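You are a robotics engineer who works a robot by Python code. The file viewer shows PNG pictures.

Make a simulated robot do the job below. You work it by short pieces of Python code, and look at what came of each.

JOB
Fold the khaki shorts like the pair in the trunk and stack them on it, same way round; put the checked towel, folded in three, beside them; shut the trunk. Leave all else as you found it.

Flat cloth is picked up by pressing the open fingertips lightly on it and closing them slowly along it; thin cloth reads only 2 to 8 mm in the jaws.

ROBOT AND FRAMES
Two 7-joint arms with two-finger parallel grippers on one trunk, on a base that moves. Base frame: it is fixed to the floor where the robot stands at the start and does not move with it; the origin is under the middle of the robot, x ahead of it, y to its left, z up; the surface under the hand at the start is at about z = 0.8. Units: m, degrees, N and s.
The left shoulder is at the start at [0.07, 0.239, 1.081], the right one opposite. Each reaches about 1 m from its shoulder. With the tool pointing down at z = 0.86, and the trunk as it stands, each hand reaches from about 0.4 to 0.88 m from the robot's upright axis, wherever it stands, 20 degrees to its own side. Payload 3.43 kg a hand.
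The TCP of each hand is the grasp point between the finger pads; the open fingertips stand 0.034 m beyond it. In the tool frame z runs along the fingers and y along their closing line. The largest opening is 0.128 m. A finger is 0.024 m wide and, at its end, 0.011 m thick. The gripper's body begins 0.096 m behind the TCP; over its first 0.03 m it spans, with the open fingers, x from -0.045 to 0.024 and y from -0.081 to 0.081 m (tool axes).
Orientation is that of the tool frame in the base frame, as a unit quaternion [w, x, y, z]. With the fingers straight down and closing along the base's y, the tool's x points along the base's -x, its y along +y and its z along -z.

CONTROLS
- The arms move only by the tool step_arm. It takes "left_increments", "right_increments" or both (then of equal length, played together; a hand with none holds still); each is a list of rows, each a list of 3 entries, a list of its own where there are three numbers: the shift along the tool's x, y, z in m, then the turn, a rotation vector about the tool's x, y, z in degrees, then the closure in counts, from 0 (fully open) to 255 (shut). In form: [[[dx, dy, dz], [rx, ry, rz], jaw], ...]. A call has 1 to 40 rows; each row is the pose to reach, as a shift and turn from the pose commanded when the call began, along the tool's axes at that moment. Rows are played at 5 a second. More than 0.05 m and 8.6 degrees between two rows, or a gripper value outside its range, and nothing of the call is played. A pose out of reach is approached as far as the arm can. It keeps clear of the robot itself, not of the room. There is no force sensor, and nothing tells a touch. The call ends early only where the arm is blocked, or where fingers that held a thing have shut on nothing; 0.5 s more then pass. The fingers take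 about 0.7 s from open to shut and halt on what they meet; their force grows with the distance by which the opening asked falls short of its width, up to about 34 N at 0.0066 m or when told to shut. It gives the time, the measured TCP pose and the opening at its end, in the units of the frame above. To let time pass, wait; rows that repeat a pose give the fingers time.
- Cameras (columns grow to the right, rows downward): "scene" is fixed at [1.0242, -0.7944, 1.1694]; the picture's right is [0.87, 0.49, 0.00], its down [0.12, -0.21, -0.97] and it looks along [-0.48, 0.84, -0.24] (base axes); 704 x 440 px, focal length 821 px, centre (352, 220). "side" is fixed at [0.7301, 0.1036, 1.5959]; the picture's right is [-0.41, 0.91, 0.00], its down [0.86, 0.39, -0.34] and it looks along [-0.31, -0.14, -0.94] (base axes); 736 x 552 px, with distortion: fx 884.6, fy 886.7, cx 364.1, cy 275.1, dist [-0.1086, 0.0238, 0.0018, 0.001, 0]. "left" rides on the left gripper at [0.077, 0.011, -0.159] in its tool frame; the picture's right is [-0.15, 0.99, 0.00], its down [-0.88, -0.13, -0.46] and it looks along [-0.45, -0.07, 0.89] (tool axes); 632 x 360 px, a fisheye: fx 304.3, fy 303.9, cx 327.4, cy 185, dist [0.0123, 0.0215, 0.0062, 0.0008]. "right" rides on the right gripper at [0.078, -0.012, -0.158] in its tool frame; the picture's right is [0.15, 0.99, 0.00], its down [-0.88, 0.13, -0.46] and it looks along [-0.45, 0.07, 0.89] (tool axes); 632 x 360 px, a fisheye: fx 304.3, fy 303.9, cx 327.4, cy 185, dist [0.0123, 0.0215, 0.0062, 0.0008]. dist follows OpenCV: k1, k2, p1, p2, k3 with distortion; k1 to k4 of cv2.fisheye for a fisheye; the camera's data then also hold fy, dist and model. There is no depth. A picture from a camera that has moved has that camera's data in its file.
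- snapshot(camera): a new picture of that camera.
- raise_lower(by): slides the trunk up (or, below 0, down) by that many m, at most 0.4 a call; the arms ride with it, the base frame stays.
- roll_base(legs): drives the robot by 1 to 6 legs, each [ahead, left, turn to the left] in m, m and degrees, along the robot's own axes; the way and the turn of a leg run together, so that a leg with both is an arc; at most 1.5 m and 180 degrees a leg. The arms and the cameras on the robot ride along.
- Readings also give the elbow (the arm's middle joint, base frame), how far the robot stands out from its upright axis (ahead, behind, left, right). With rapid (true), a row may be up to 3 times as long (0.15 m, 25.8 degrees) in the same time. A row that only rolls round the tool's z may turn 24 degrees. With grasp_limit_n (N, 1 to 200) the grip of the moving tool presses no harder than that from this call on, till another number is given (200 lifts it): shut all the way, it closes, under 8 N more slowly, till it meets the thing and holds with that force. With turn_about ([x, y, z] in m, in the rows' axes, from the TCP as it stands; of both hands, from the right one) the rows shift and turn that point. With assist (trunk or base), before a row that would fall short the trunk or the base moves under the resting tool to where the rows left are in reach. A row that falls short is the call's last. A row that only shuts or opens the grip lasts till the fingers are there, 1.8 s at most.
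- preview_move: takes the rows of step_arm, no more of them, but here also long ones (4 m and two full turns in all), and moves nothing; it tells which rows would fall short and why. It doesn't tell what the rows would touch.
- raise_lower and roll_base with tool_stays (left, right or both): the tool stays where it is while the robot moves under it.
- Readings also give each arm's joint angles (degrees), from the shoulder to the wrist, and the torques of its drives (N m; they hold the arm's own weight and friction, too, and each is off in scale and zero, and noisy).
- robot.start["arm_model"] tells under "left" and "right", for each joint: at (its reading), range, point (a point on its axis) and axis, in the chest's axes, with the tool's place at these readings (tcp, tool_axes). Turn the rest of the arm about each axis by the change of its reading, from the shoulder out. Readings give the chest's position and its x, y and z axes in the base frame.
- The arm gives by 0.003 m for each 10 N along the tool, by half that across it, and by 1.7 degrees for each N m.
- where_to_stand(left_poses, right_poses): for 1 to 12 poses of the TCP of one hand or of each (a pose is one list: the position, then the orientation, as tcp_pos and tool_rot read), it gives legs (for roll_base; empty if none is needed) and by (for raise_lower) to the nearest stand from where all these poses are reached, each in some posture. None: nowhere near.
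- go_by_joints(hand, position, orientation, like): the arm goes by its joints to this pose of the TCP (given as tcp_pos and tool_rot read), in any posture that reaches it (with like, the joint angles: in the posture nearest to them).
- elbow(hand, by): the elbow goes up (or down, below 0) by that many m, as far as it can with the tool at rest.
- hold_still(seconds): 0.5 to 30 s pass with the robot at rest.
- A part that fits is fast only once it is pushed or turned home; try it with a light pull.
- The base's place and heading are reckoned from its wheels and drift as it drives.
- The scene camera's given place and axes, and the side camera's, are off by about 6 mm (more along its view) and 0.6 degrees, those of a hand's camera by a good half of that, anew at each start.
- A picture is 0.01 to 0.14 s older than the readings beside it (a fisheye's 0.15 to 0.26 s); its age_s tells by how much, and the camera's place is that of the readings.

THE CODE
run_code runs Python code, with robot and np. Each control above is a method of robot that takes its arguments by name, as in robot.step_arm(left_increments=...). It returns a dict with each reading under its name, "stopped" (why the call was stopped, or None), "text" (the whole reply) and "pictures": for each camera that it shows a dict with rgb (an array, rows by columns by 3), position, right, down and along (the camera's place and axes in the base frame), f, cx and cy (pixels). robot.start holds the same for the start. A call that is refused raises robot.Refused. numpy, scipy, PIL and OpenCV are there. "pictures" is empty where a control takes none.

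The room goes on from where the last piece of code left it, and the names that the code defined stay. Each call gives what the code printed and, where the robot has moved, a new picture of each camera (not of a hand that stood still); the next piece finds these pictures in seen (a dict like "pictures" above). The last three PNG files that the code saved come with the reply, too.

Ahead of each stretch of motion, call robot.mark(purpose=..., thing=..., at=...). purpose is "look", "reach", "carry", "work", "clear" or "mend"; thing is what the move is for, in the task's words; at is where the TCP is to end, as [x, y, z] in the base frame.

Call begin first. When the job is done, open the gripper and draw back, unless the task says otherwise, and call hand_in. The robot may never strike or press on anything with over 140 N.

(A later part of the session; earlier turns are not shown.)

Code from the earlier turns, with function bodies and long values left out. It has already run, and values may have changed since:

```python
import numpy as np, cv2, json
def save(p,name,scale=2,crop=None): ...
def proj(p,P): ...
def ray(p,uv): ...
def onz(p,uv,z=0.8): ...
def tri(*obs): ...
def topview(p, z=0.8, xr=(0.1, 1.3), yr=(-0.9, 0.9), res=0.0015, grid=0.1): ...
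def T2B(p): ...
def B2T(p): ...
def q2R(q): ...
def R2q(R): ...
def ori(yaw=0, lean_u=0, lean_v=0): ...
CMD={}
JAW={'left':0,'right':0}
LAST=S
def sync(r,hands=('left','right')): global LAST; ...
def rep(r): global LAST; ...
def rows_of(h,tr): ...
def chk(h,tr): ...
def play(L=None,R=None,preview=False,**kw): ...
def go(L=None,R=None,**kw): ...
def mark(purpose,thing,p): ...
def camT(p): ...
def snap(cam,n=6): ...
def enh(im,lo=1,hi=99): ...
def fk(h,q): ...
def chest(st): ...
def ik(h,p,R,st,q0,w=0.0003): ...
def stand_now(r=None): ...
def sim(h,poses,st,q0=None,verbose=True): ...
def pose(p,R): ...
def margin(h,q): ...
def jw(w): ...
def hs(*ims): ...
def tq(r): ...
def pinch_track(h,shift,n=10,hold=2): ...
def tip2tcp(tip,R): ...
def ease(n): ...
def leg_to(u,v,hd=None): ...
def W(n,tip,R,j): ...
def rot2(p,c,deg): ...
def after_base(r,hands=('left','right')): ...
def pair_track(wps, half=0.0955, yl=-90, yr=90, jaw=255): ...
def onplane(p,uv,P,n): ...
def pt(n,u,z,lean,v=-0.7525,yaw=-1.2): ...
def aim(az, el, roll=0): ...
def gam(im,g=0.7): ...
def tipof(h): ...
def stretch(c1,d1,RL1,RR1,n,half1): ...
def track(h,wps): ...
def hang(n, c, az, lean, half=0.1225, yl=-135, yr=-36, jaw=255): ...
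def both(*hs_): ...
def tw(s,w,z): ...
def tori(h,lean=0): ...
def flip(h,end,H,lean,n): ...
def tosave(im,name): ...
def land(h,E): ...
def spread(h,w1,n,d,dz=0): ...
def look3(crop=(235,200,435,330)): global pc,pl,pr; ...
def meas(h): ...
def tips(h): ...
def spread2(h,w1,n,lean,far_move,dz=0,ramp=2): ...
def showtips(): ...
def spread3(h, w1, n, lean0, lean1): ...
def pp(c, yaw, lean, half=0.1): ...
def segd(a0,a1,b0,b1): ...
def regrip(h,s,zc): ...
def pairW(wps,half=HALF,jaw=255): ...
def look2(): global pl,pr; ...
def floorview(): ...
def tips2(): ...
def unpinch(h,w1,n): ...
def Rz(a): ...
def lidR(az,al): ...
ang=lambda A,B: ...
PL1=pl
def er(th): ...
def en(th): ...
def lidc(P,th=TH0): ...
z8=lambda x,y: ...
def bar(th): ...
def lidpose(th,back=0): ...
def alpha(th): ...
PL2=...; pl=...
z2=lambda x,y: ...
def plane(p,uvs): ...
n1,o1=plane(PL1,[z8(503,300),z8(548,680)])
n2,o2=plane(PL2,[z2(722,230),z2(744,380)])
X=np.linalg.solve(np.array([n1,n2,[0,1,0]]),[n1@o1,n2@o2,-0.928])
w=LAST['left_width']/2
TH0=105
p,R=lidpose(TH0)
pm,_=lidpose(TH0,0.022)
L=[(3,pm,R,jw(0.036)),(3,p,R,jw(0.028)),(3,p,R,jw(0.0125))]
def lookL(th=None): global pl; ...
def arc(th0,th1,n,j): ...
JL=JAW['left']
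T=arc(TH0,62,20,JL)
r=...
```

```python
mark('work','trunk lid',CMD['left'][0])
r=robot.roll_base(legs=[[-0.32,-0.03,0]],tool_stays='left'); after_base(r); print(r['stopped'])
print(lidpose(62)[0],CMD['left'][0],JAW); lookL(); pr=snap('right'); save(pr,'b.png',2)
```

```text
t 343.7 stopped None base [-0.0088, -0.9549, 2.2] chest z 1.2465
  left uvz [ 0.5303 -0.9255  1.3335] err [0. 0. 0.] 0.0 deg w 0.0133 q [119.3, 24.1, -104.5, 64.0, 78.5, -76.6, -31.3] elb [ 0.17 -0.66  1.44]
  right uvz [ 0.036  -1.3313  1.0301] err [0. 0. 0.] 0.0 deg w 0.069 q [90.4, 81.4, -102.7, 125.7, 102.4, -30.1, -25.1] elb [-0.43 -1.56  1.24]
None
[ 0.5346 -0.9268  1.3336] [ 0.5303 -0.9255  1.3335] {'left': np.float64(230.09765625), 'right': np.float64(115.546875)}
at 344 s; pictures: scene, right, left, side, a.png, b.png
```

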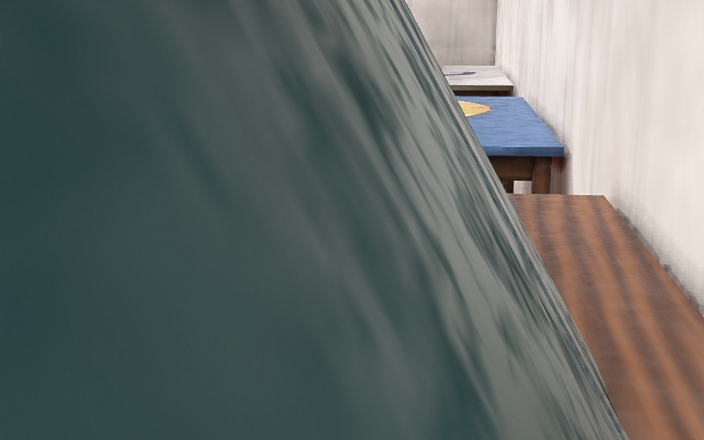

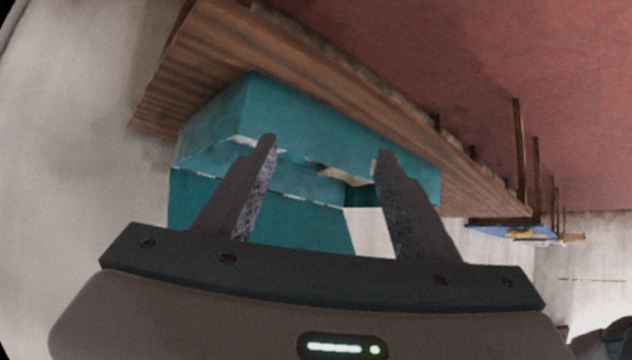

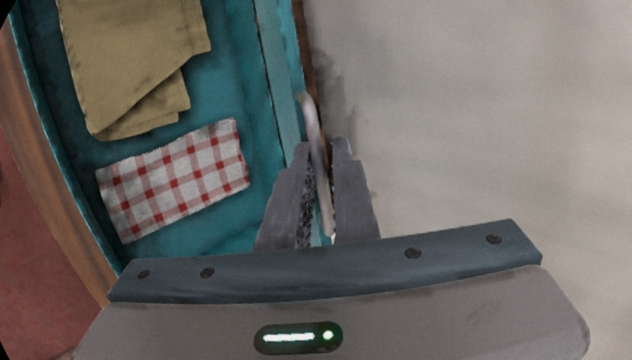

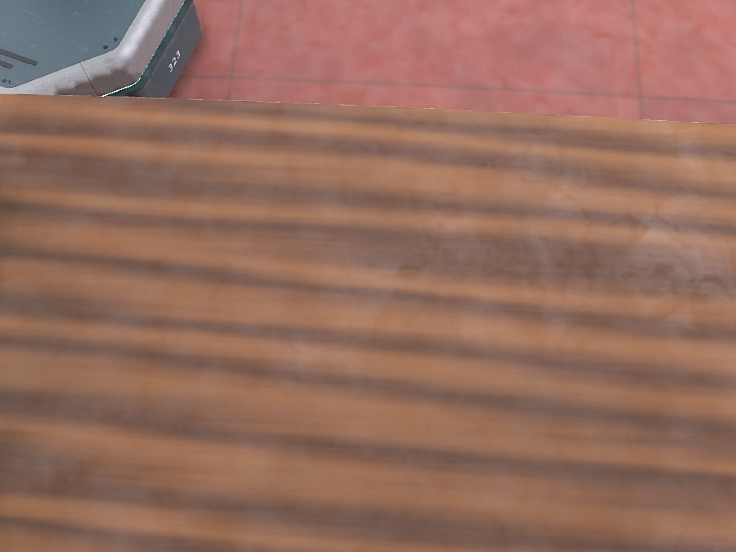

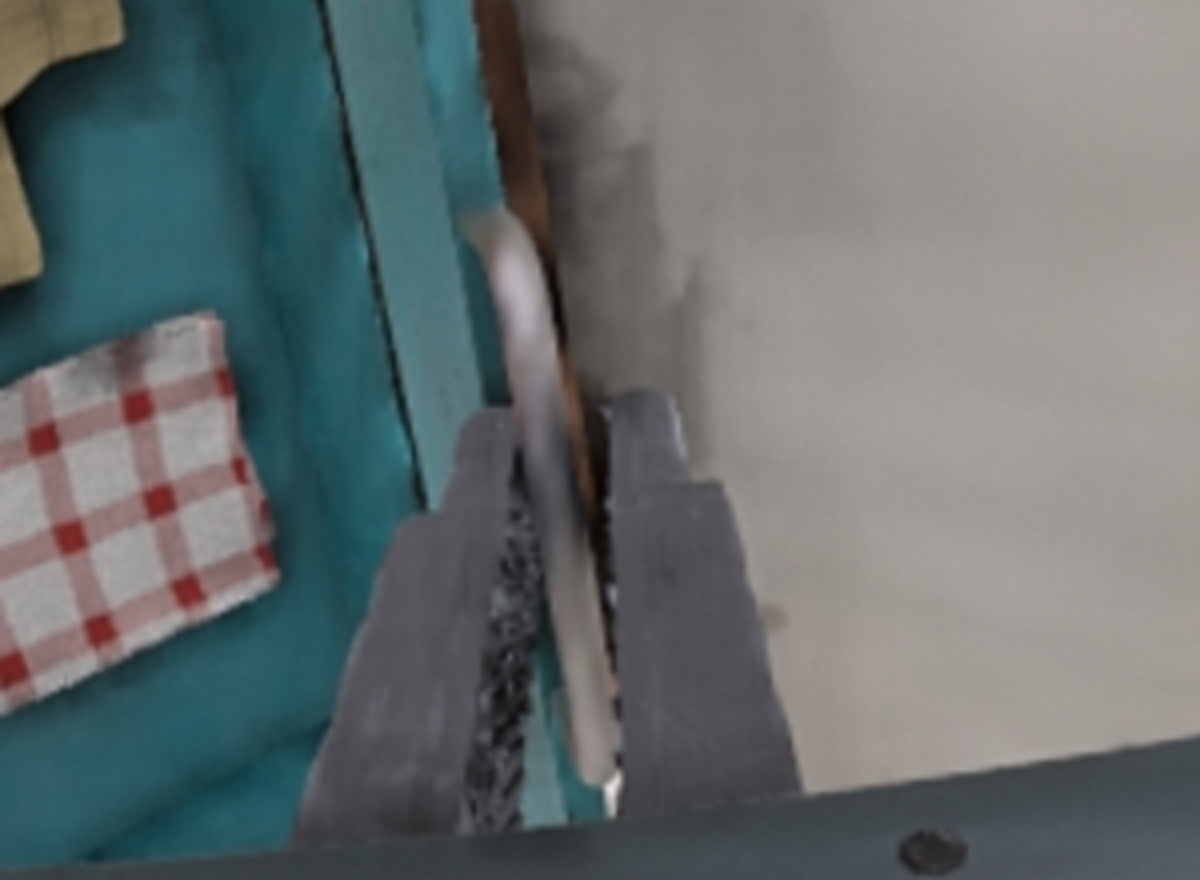

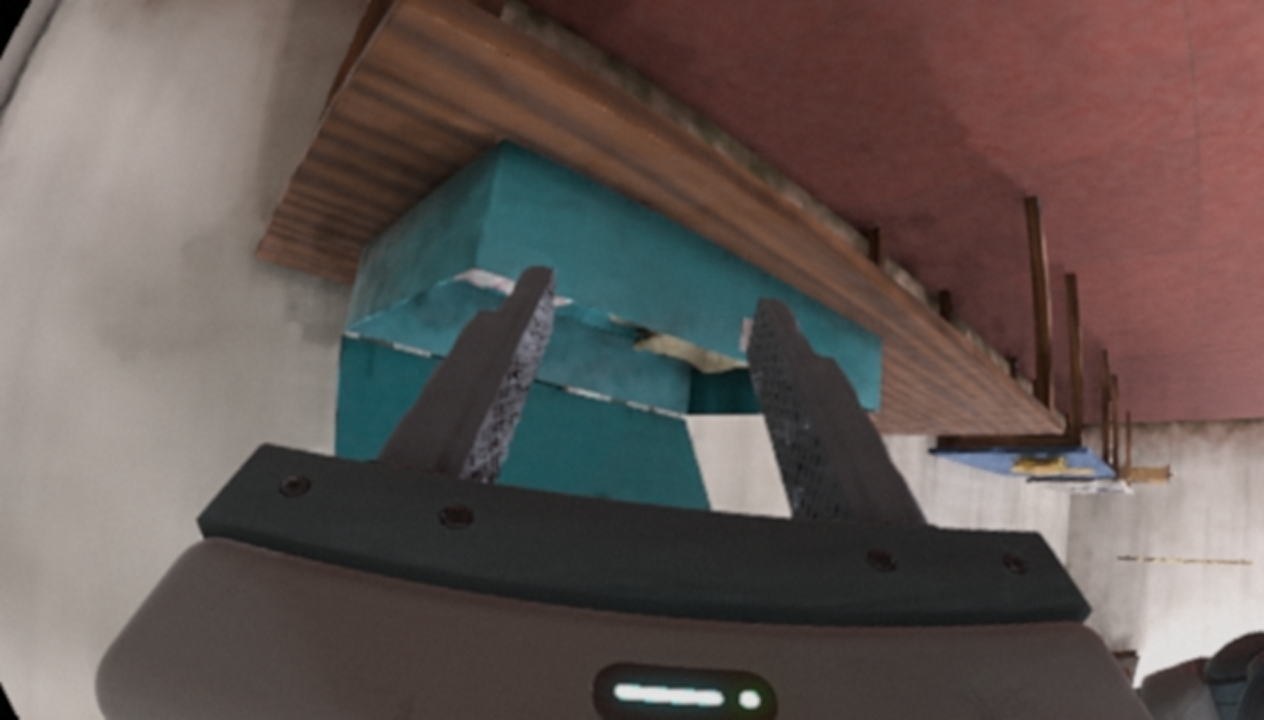

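```python
print('front-right bottom',onz(pr,(251.5,70.5),0.80))
for uv in [(259.5,40),(269,90),(278,135),(285,165)]: print('gap',onz(pl,uv,0.92).round(4))
off=CMD['left'][0]-lidpose(62)[0]
def arc(th0,th1,n,j,off=np.zeros(3),off1=np.zeros(3)):
    out=[]
    for s in ease(n):
        s=min(s,1); p,R=lidpose(th0+(th1-th0)*s); out.append((p+off*(1-s)+off1*s,R,j))
    return out
OFF1=np.array([-0.001,0,0])
T=arc(62,5,24,JL,off,OFF1)
r=play(T,None,preview=True)
if 'every row' in r['text']:
    mark('work','trunk lid',T[-1][0])
    r=play(T,None); tq(r); lookL()
    pr=snap('right'); save(pr,'b.png',4,(150,40,470,240))
```

```text
front-right bottom [ 0.3341 -1.2658  0.8   ]
gap [ 0.7518 -0.8235  0.92  ]
gap [ 0.7503 -0.9271  0.92  ]
gap [ 0.7485 -1.0248  0.92  ]
gap [ 0.749  -1.0953  0.92  ]
{'left': (np.float64(0.0236), np.float64(0.7))} 24
every row is in reach
t 348.9 stopped None base [-0.0087, -0.9549, 2.2] chest z 1.2468
  left uvz [ 0.2891 -0.9239  0.97  ] err [ 0.0004 -0.0001 -0.0014] 0.5 deg w 0.0137 q [95.8, 27.4, -122.6, 125.3, 29.9, -94.7, 38.8] elb [ 0.21 -0.65  1.27]
  right uvz [ 0.0364 -1.331   1.0301] err [0.0004 0.0003 0.    ] 0.1 deg w 0.069 q [90.4, 81.4, -102.7, 125.7, 102.4, -30.1, -25.2] elb [-0.43 -1.56  1.24]
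   tq [28.83, -0.99, 9.39, -0.3, -1.98, -1.29, -0.22] [11.77, 1.77, 8.28, -1.06, 0.4, 0.79, -0.28]
at 349 s; pictures: scene, left, side, a.png, b.png
```

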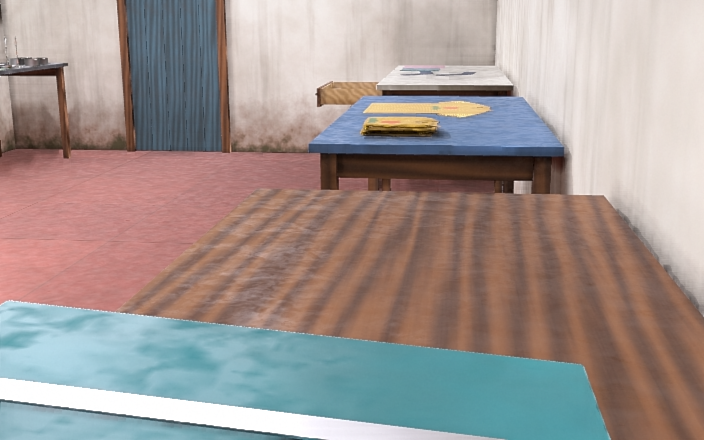

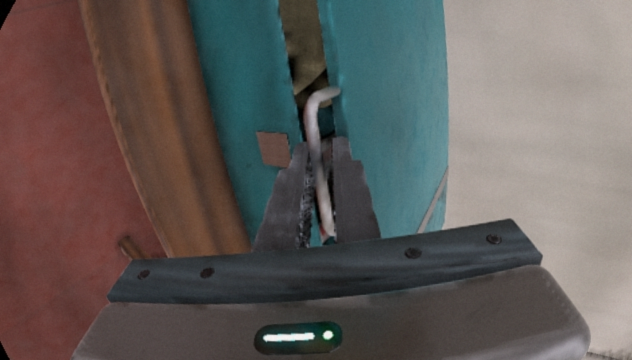

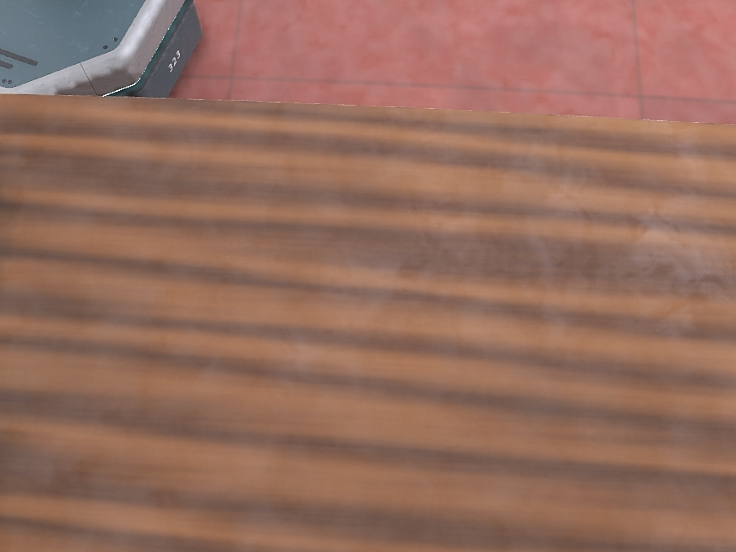

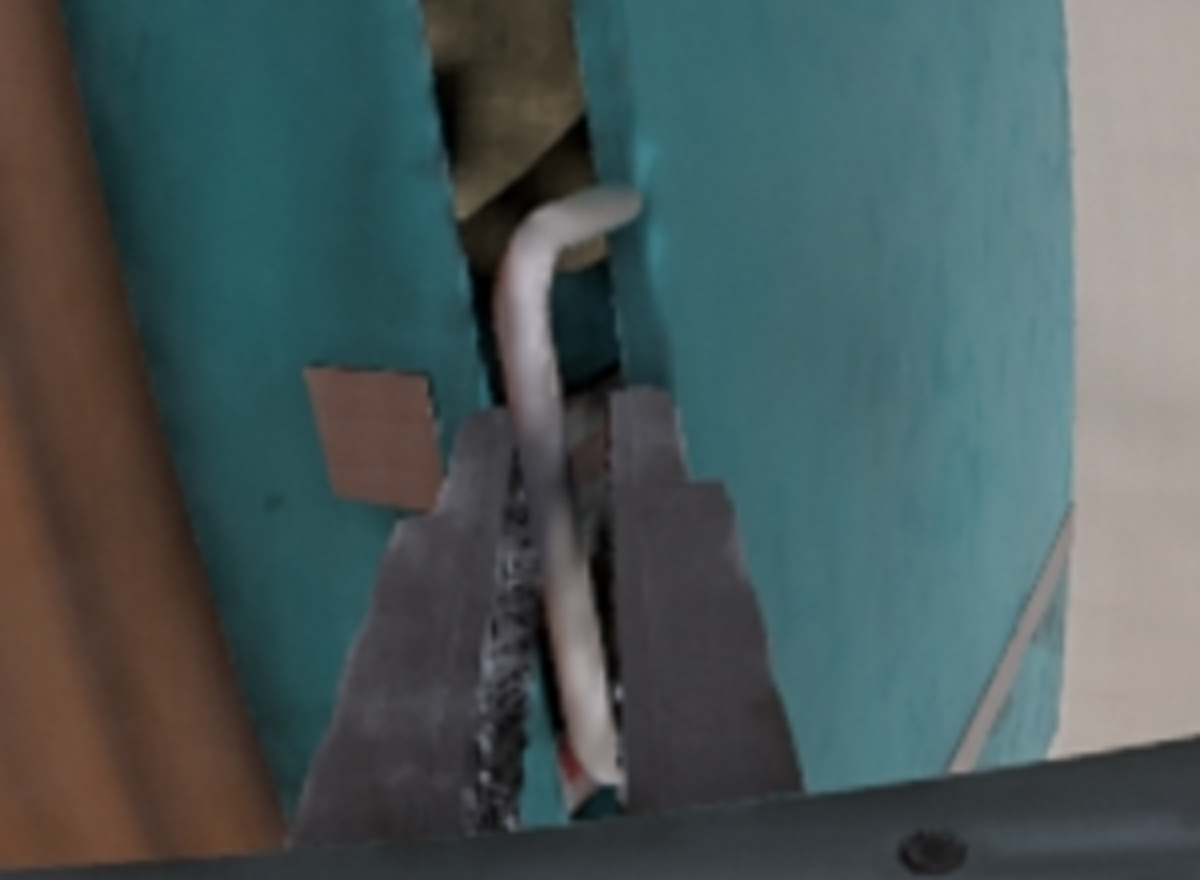

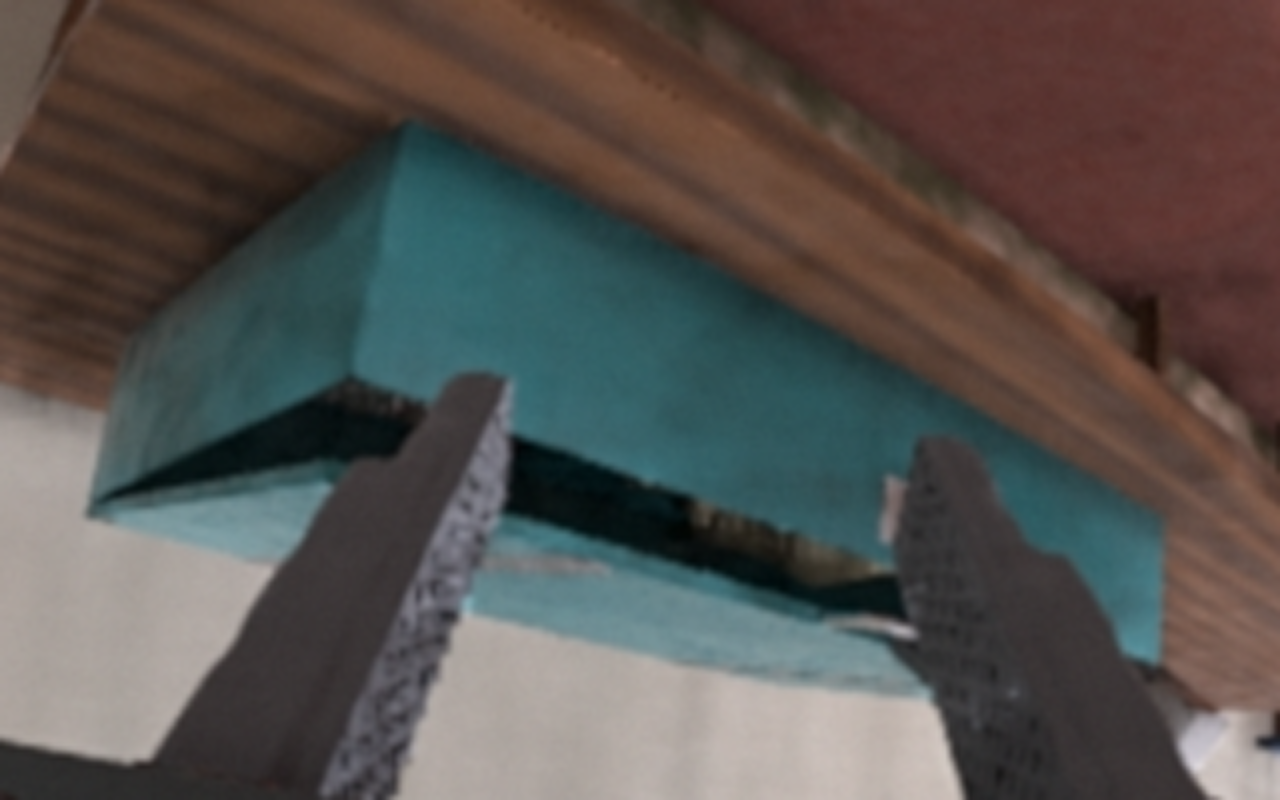

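```python
T=arc(5,-0.45,7,JL,OFF1,np.array([-0.005,0,0]))
mark('work','trunk lid',T[-1][0])
r=play(T,None); tq(r); lookL()
pr=snap('right'); save(pr,'b.png',4,(150,40,470,240))
```

```text
t 350.8 stopped None base [-0.0087, -0.9549, 2.2] chest z 1.2461
  left uvz [ 0.2834 -0.9243  0.9318] err [ 0.001  -0.0005  0.0039] 0.7 deg w 0.014 q [91.4, 25.6, -125.5, 123.4, 23.9, -96.1, 41.9] elb [ 0.21 -0.66  1.24]
  right uvz [ 0.0357 -1.3311  1.0301] err [-0.0004  0.0001  0.    ] 0.0 deg w 0.069 q [90.4, 81.4, -102.7, 125.7, 102.4, -30.1, -25.1] elb [-0.43 -1.56  1.24]
   tq [19.16, -0.88, 3.92, 2.11, 0.95, 0.73, -0.23] [11.48, 0.48, 8.39, -0.61, 0.29, 0.8, -0.36]
at 351 s; pictures: scene, left, side, a.png, b.png
```

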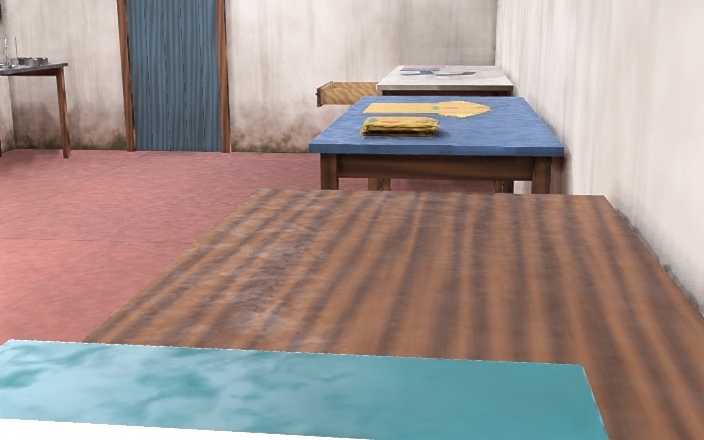

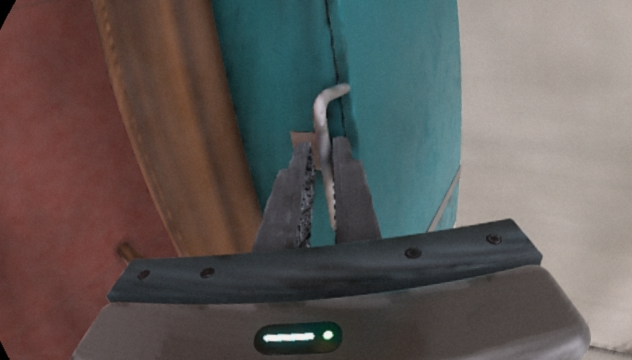

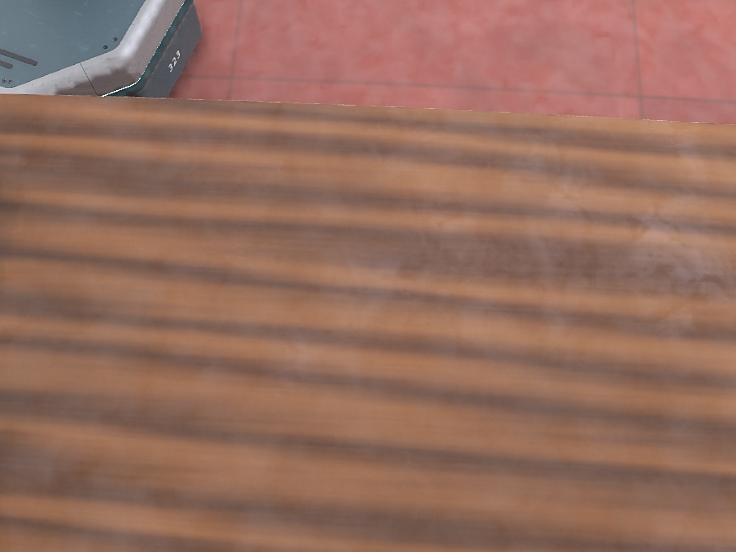

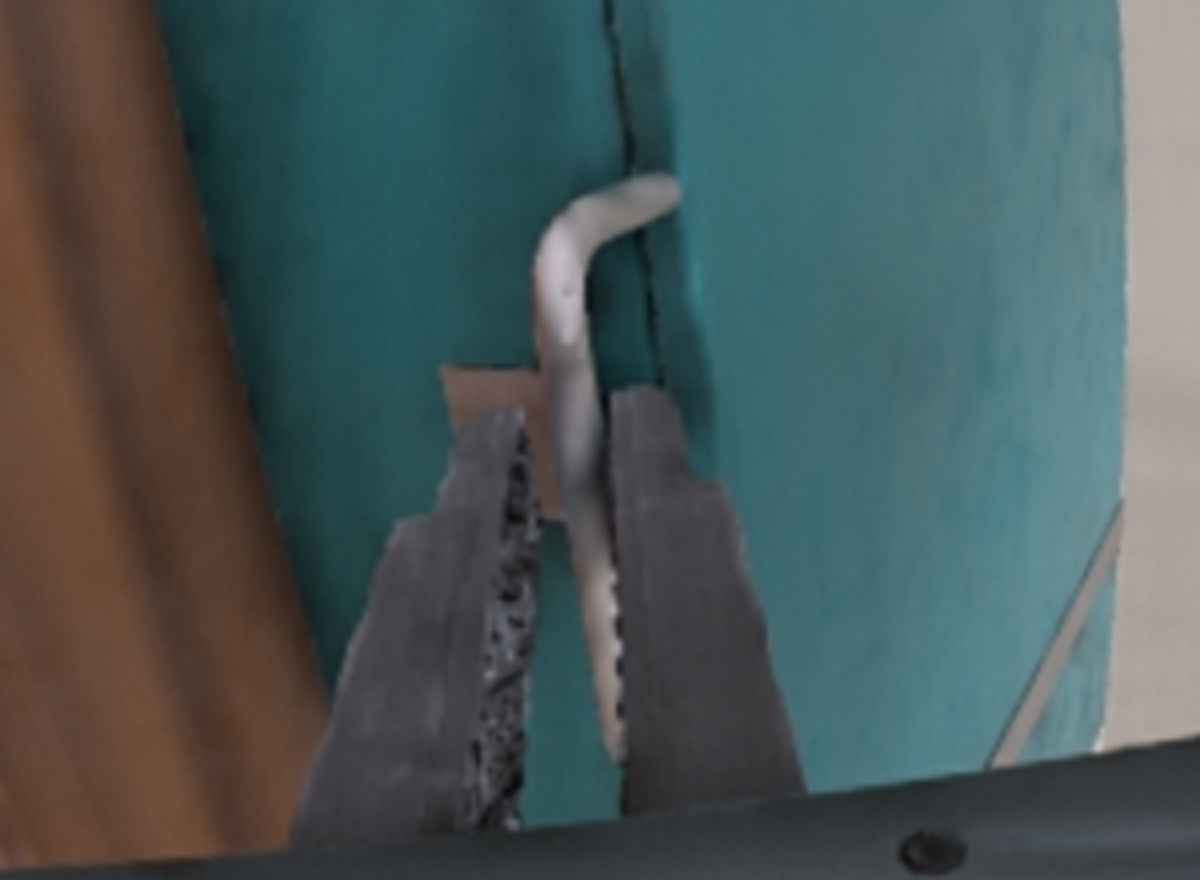

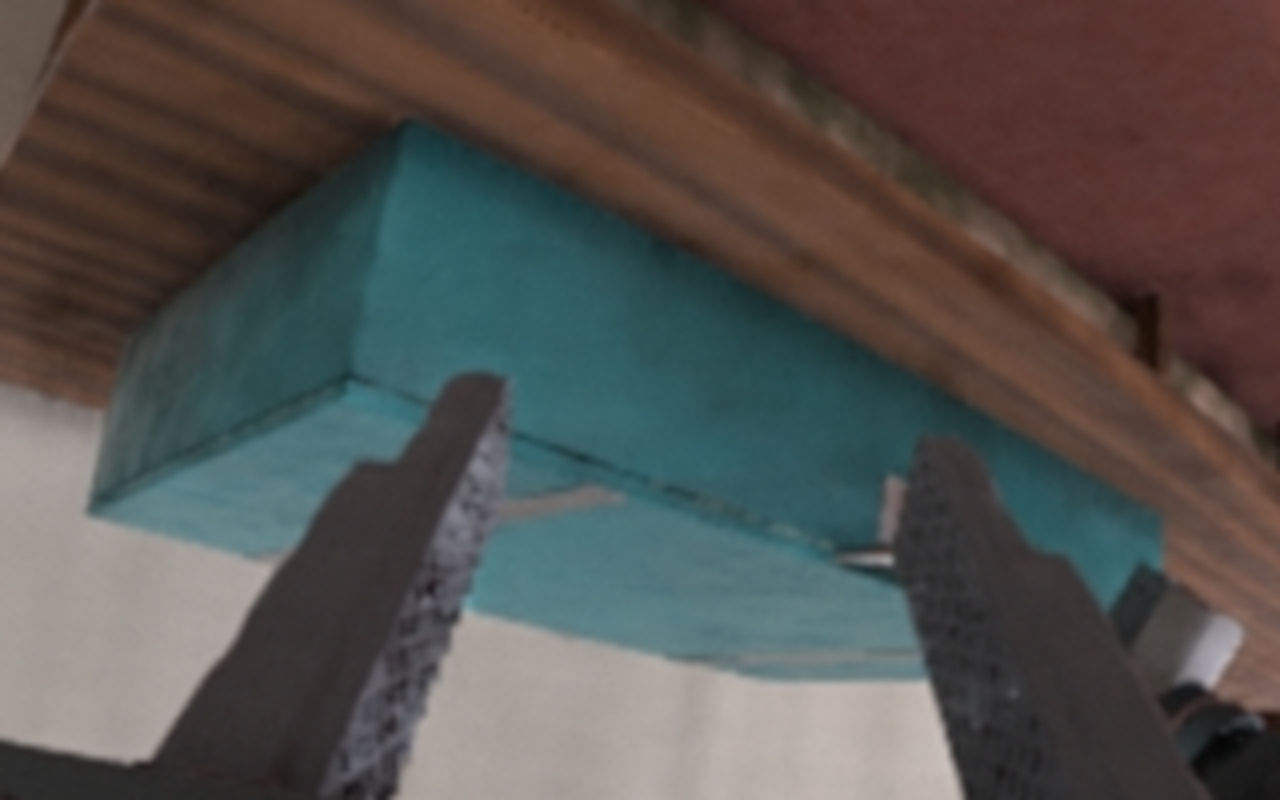

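```python
p,R=CMD['left']; d=R[:,2]
L=[(2,p-0.008*d+[0,0,0.005],R,jw(0.024)),(3,p-0.045*d+[0,0,0.008],R,jw(0.034)),(8,np.array([0.225,-0.895,1.09]),lidR(-5,58),0)]
r=go(L,None,preview=True)
if 'every row' in r['text']:
    mark('clear','trunk lid',L[-1][1])
    r=go(L,None); look2()
    pc=snap('scene'); print(onplane(pc,(10,340),np.array([0,-0.582,0]),np.array([0,1.,0])),onplane(pc,(583,365),np.array([0,-0.582,0]),np.array([0,1.,0])))
```

```text
{'left': (np.float64(0.0208), np.float64(3.1))} 13
every row is in reach
t 353.9 stopped None base [-0.0088, -0.9549, 2.2] chest z 1.2468
  left uvz [ 0.2248 -0.895   1.0893] err [-0.0002 -0.     -0.0007] 0.2 deg w 0.1279 q [111.6, 38.2, -108.0, 132.5, 68.6, -85.4, 20.2] elb [ 0.18 -0.56  1.37]
  right uvz [ 0.0362 -1.3312  1.0301] err [0.0001 0.0001 0.    ] 0.1 deg w 0.069 q [90.3, 81.4, -102.7, 125.6, 102.5, -30.1, -25.3] elb [-0.43 -1.56  1.24]
[ 0.3276 -0.582   0.9317] [ 0.7449 -0.582   0.9365]
at 354 s; pictures: scene, left, side, hands.png
```

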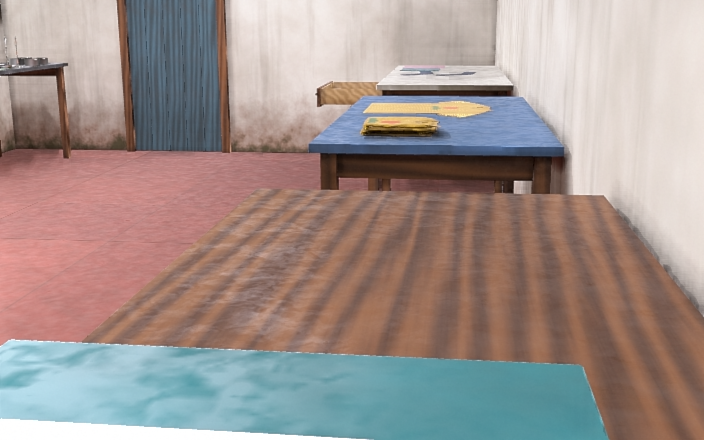

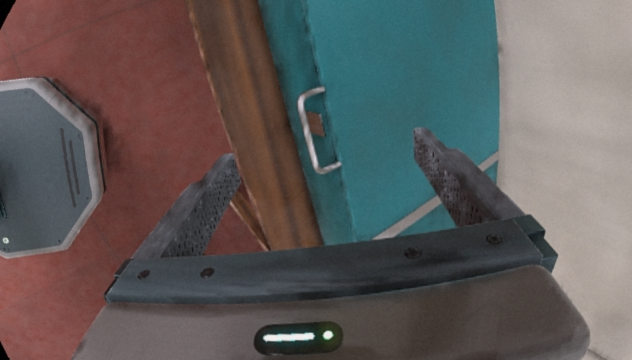

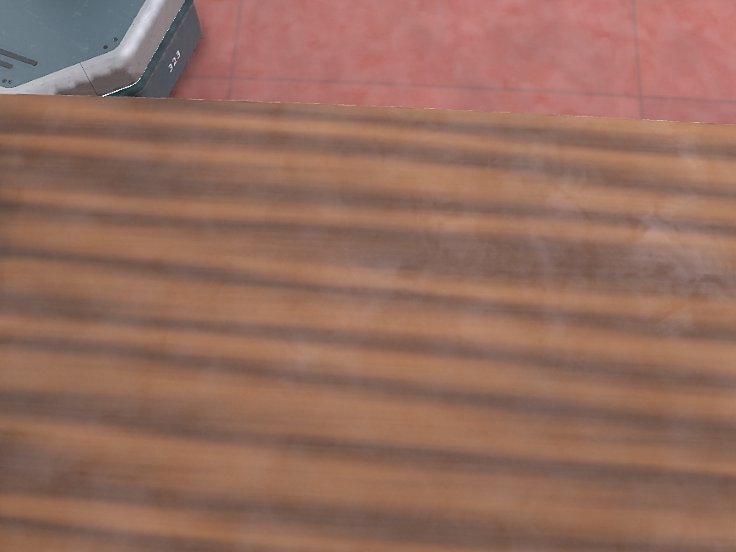

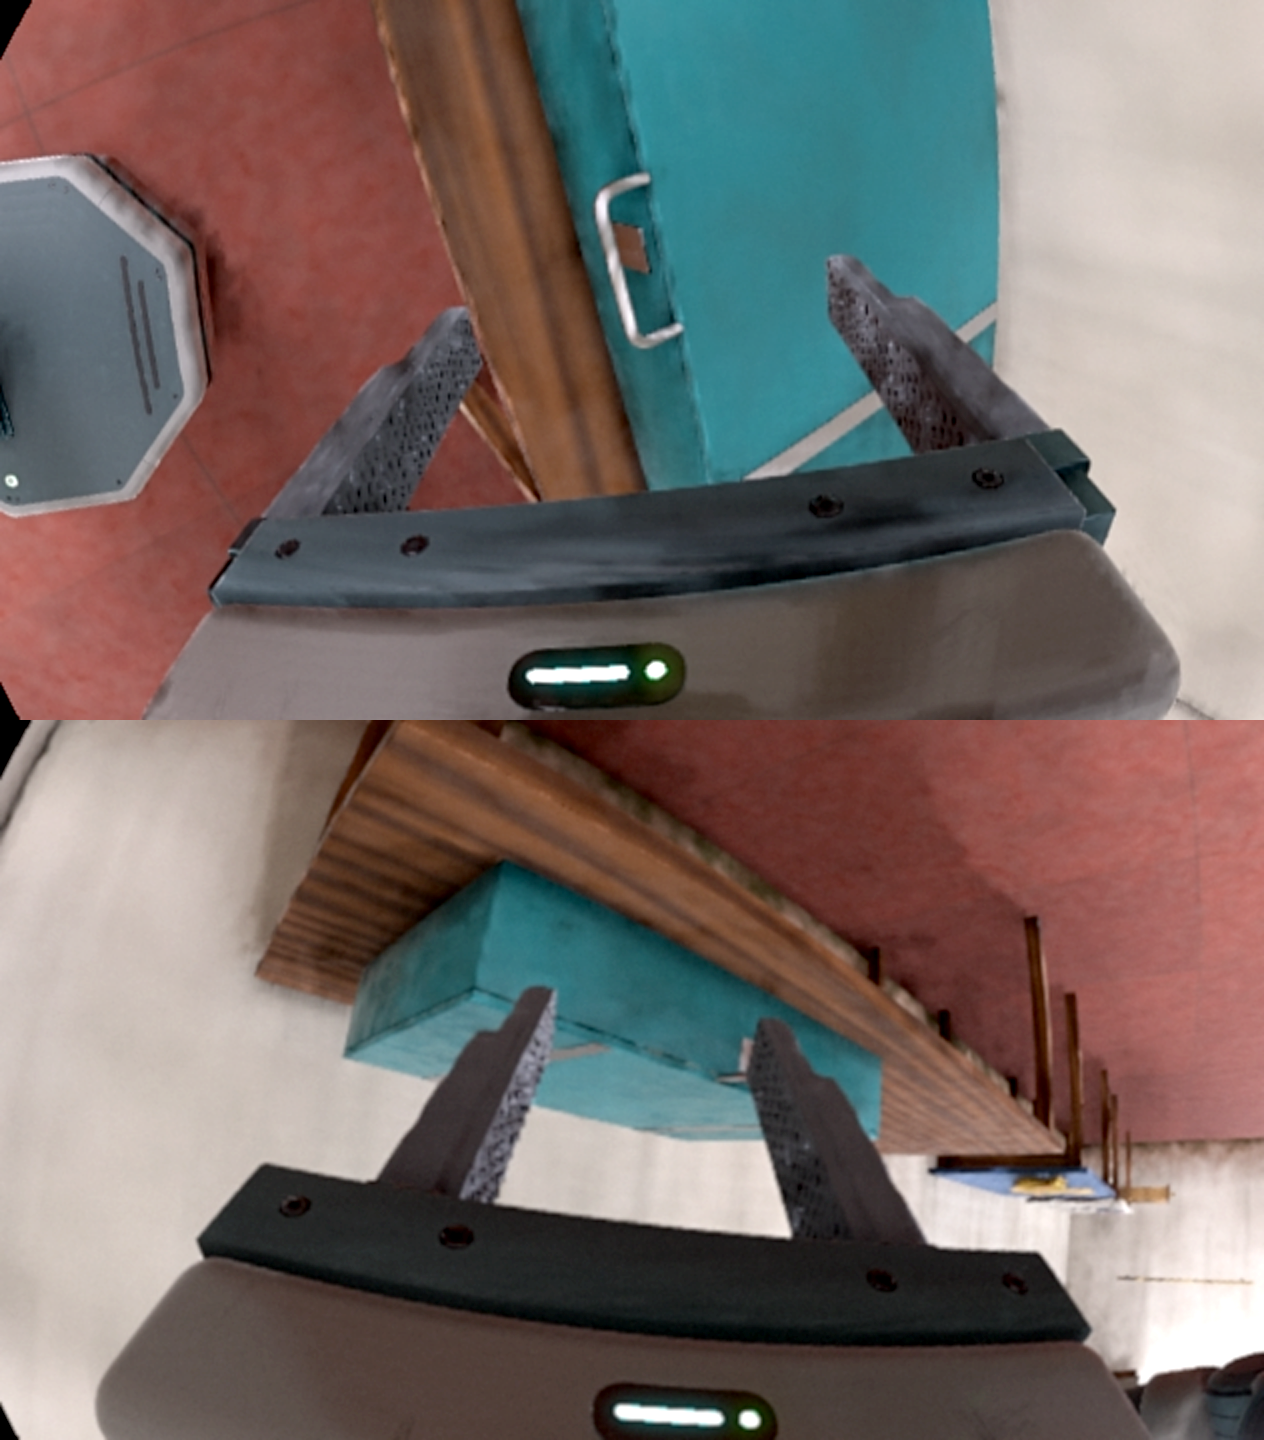

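```python
a=robot.start['pictures']['scene']['rgb']; b=snap('scene')['rgb']
save(np.vstack([a,b]),'cmp.png',1.5)
```

```text
at 354 s; pictures: cmp.png
```

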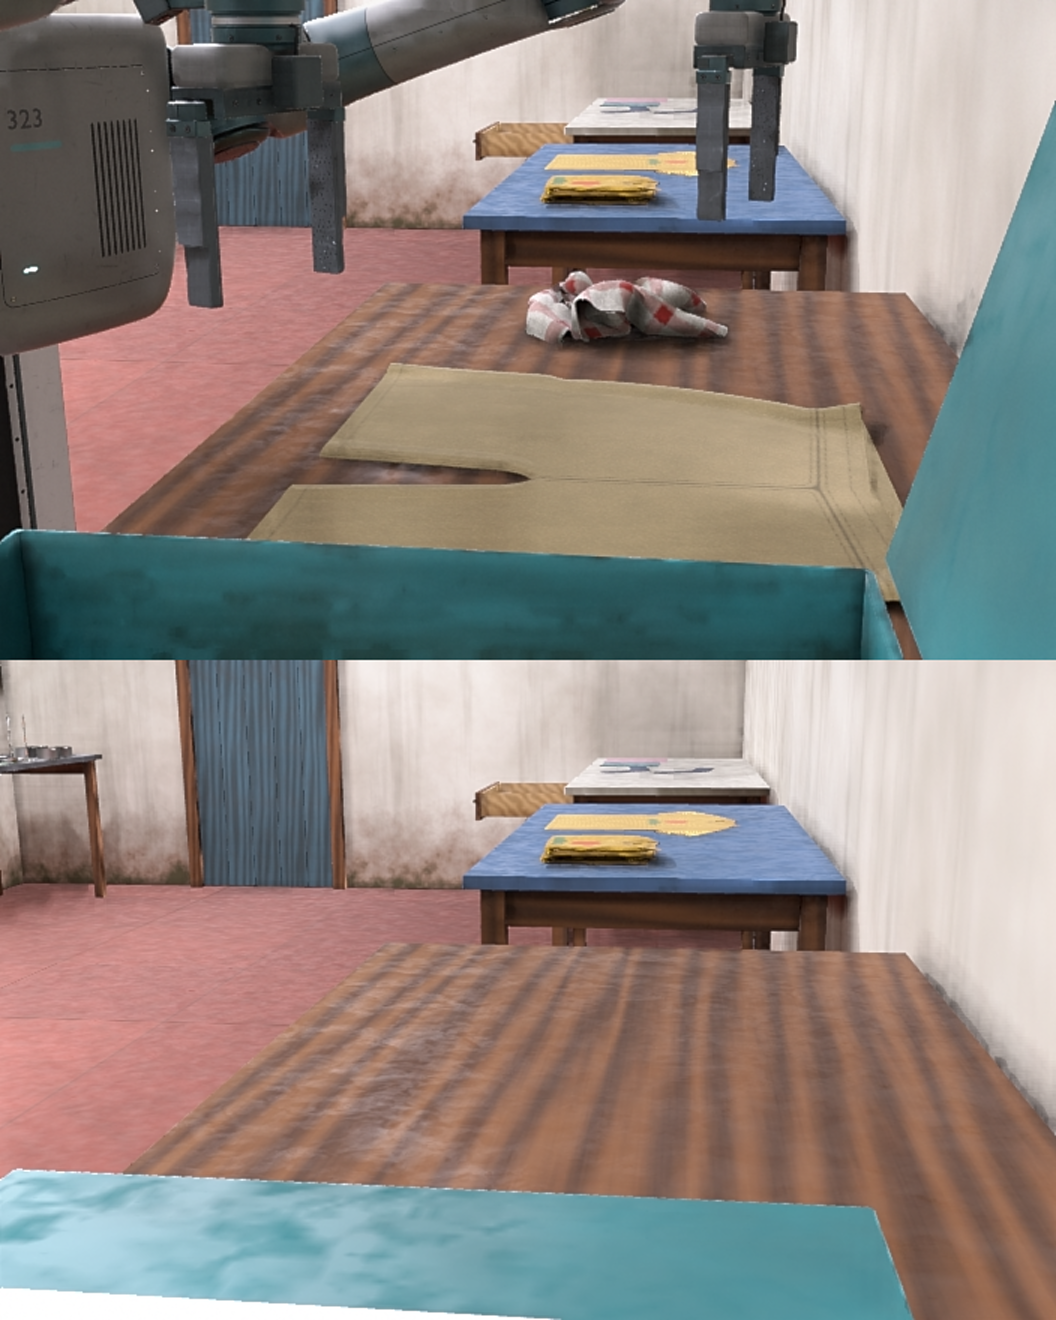

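Request:
hand_in()

```text
Handed in.
```

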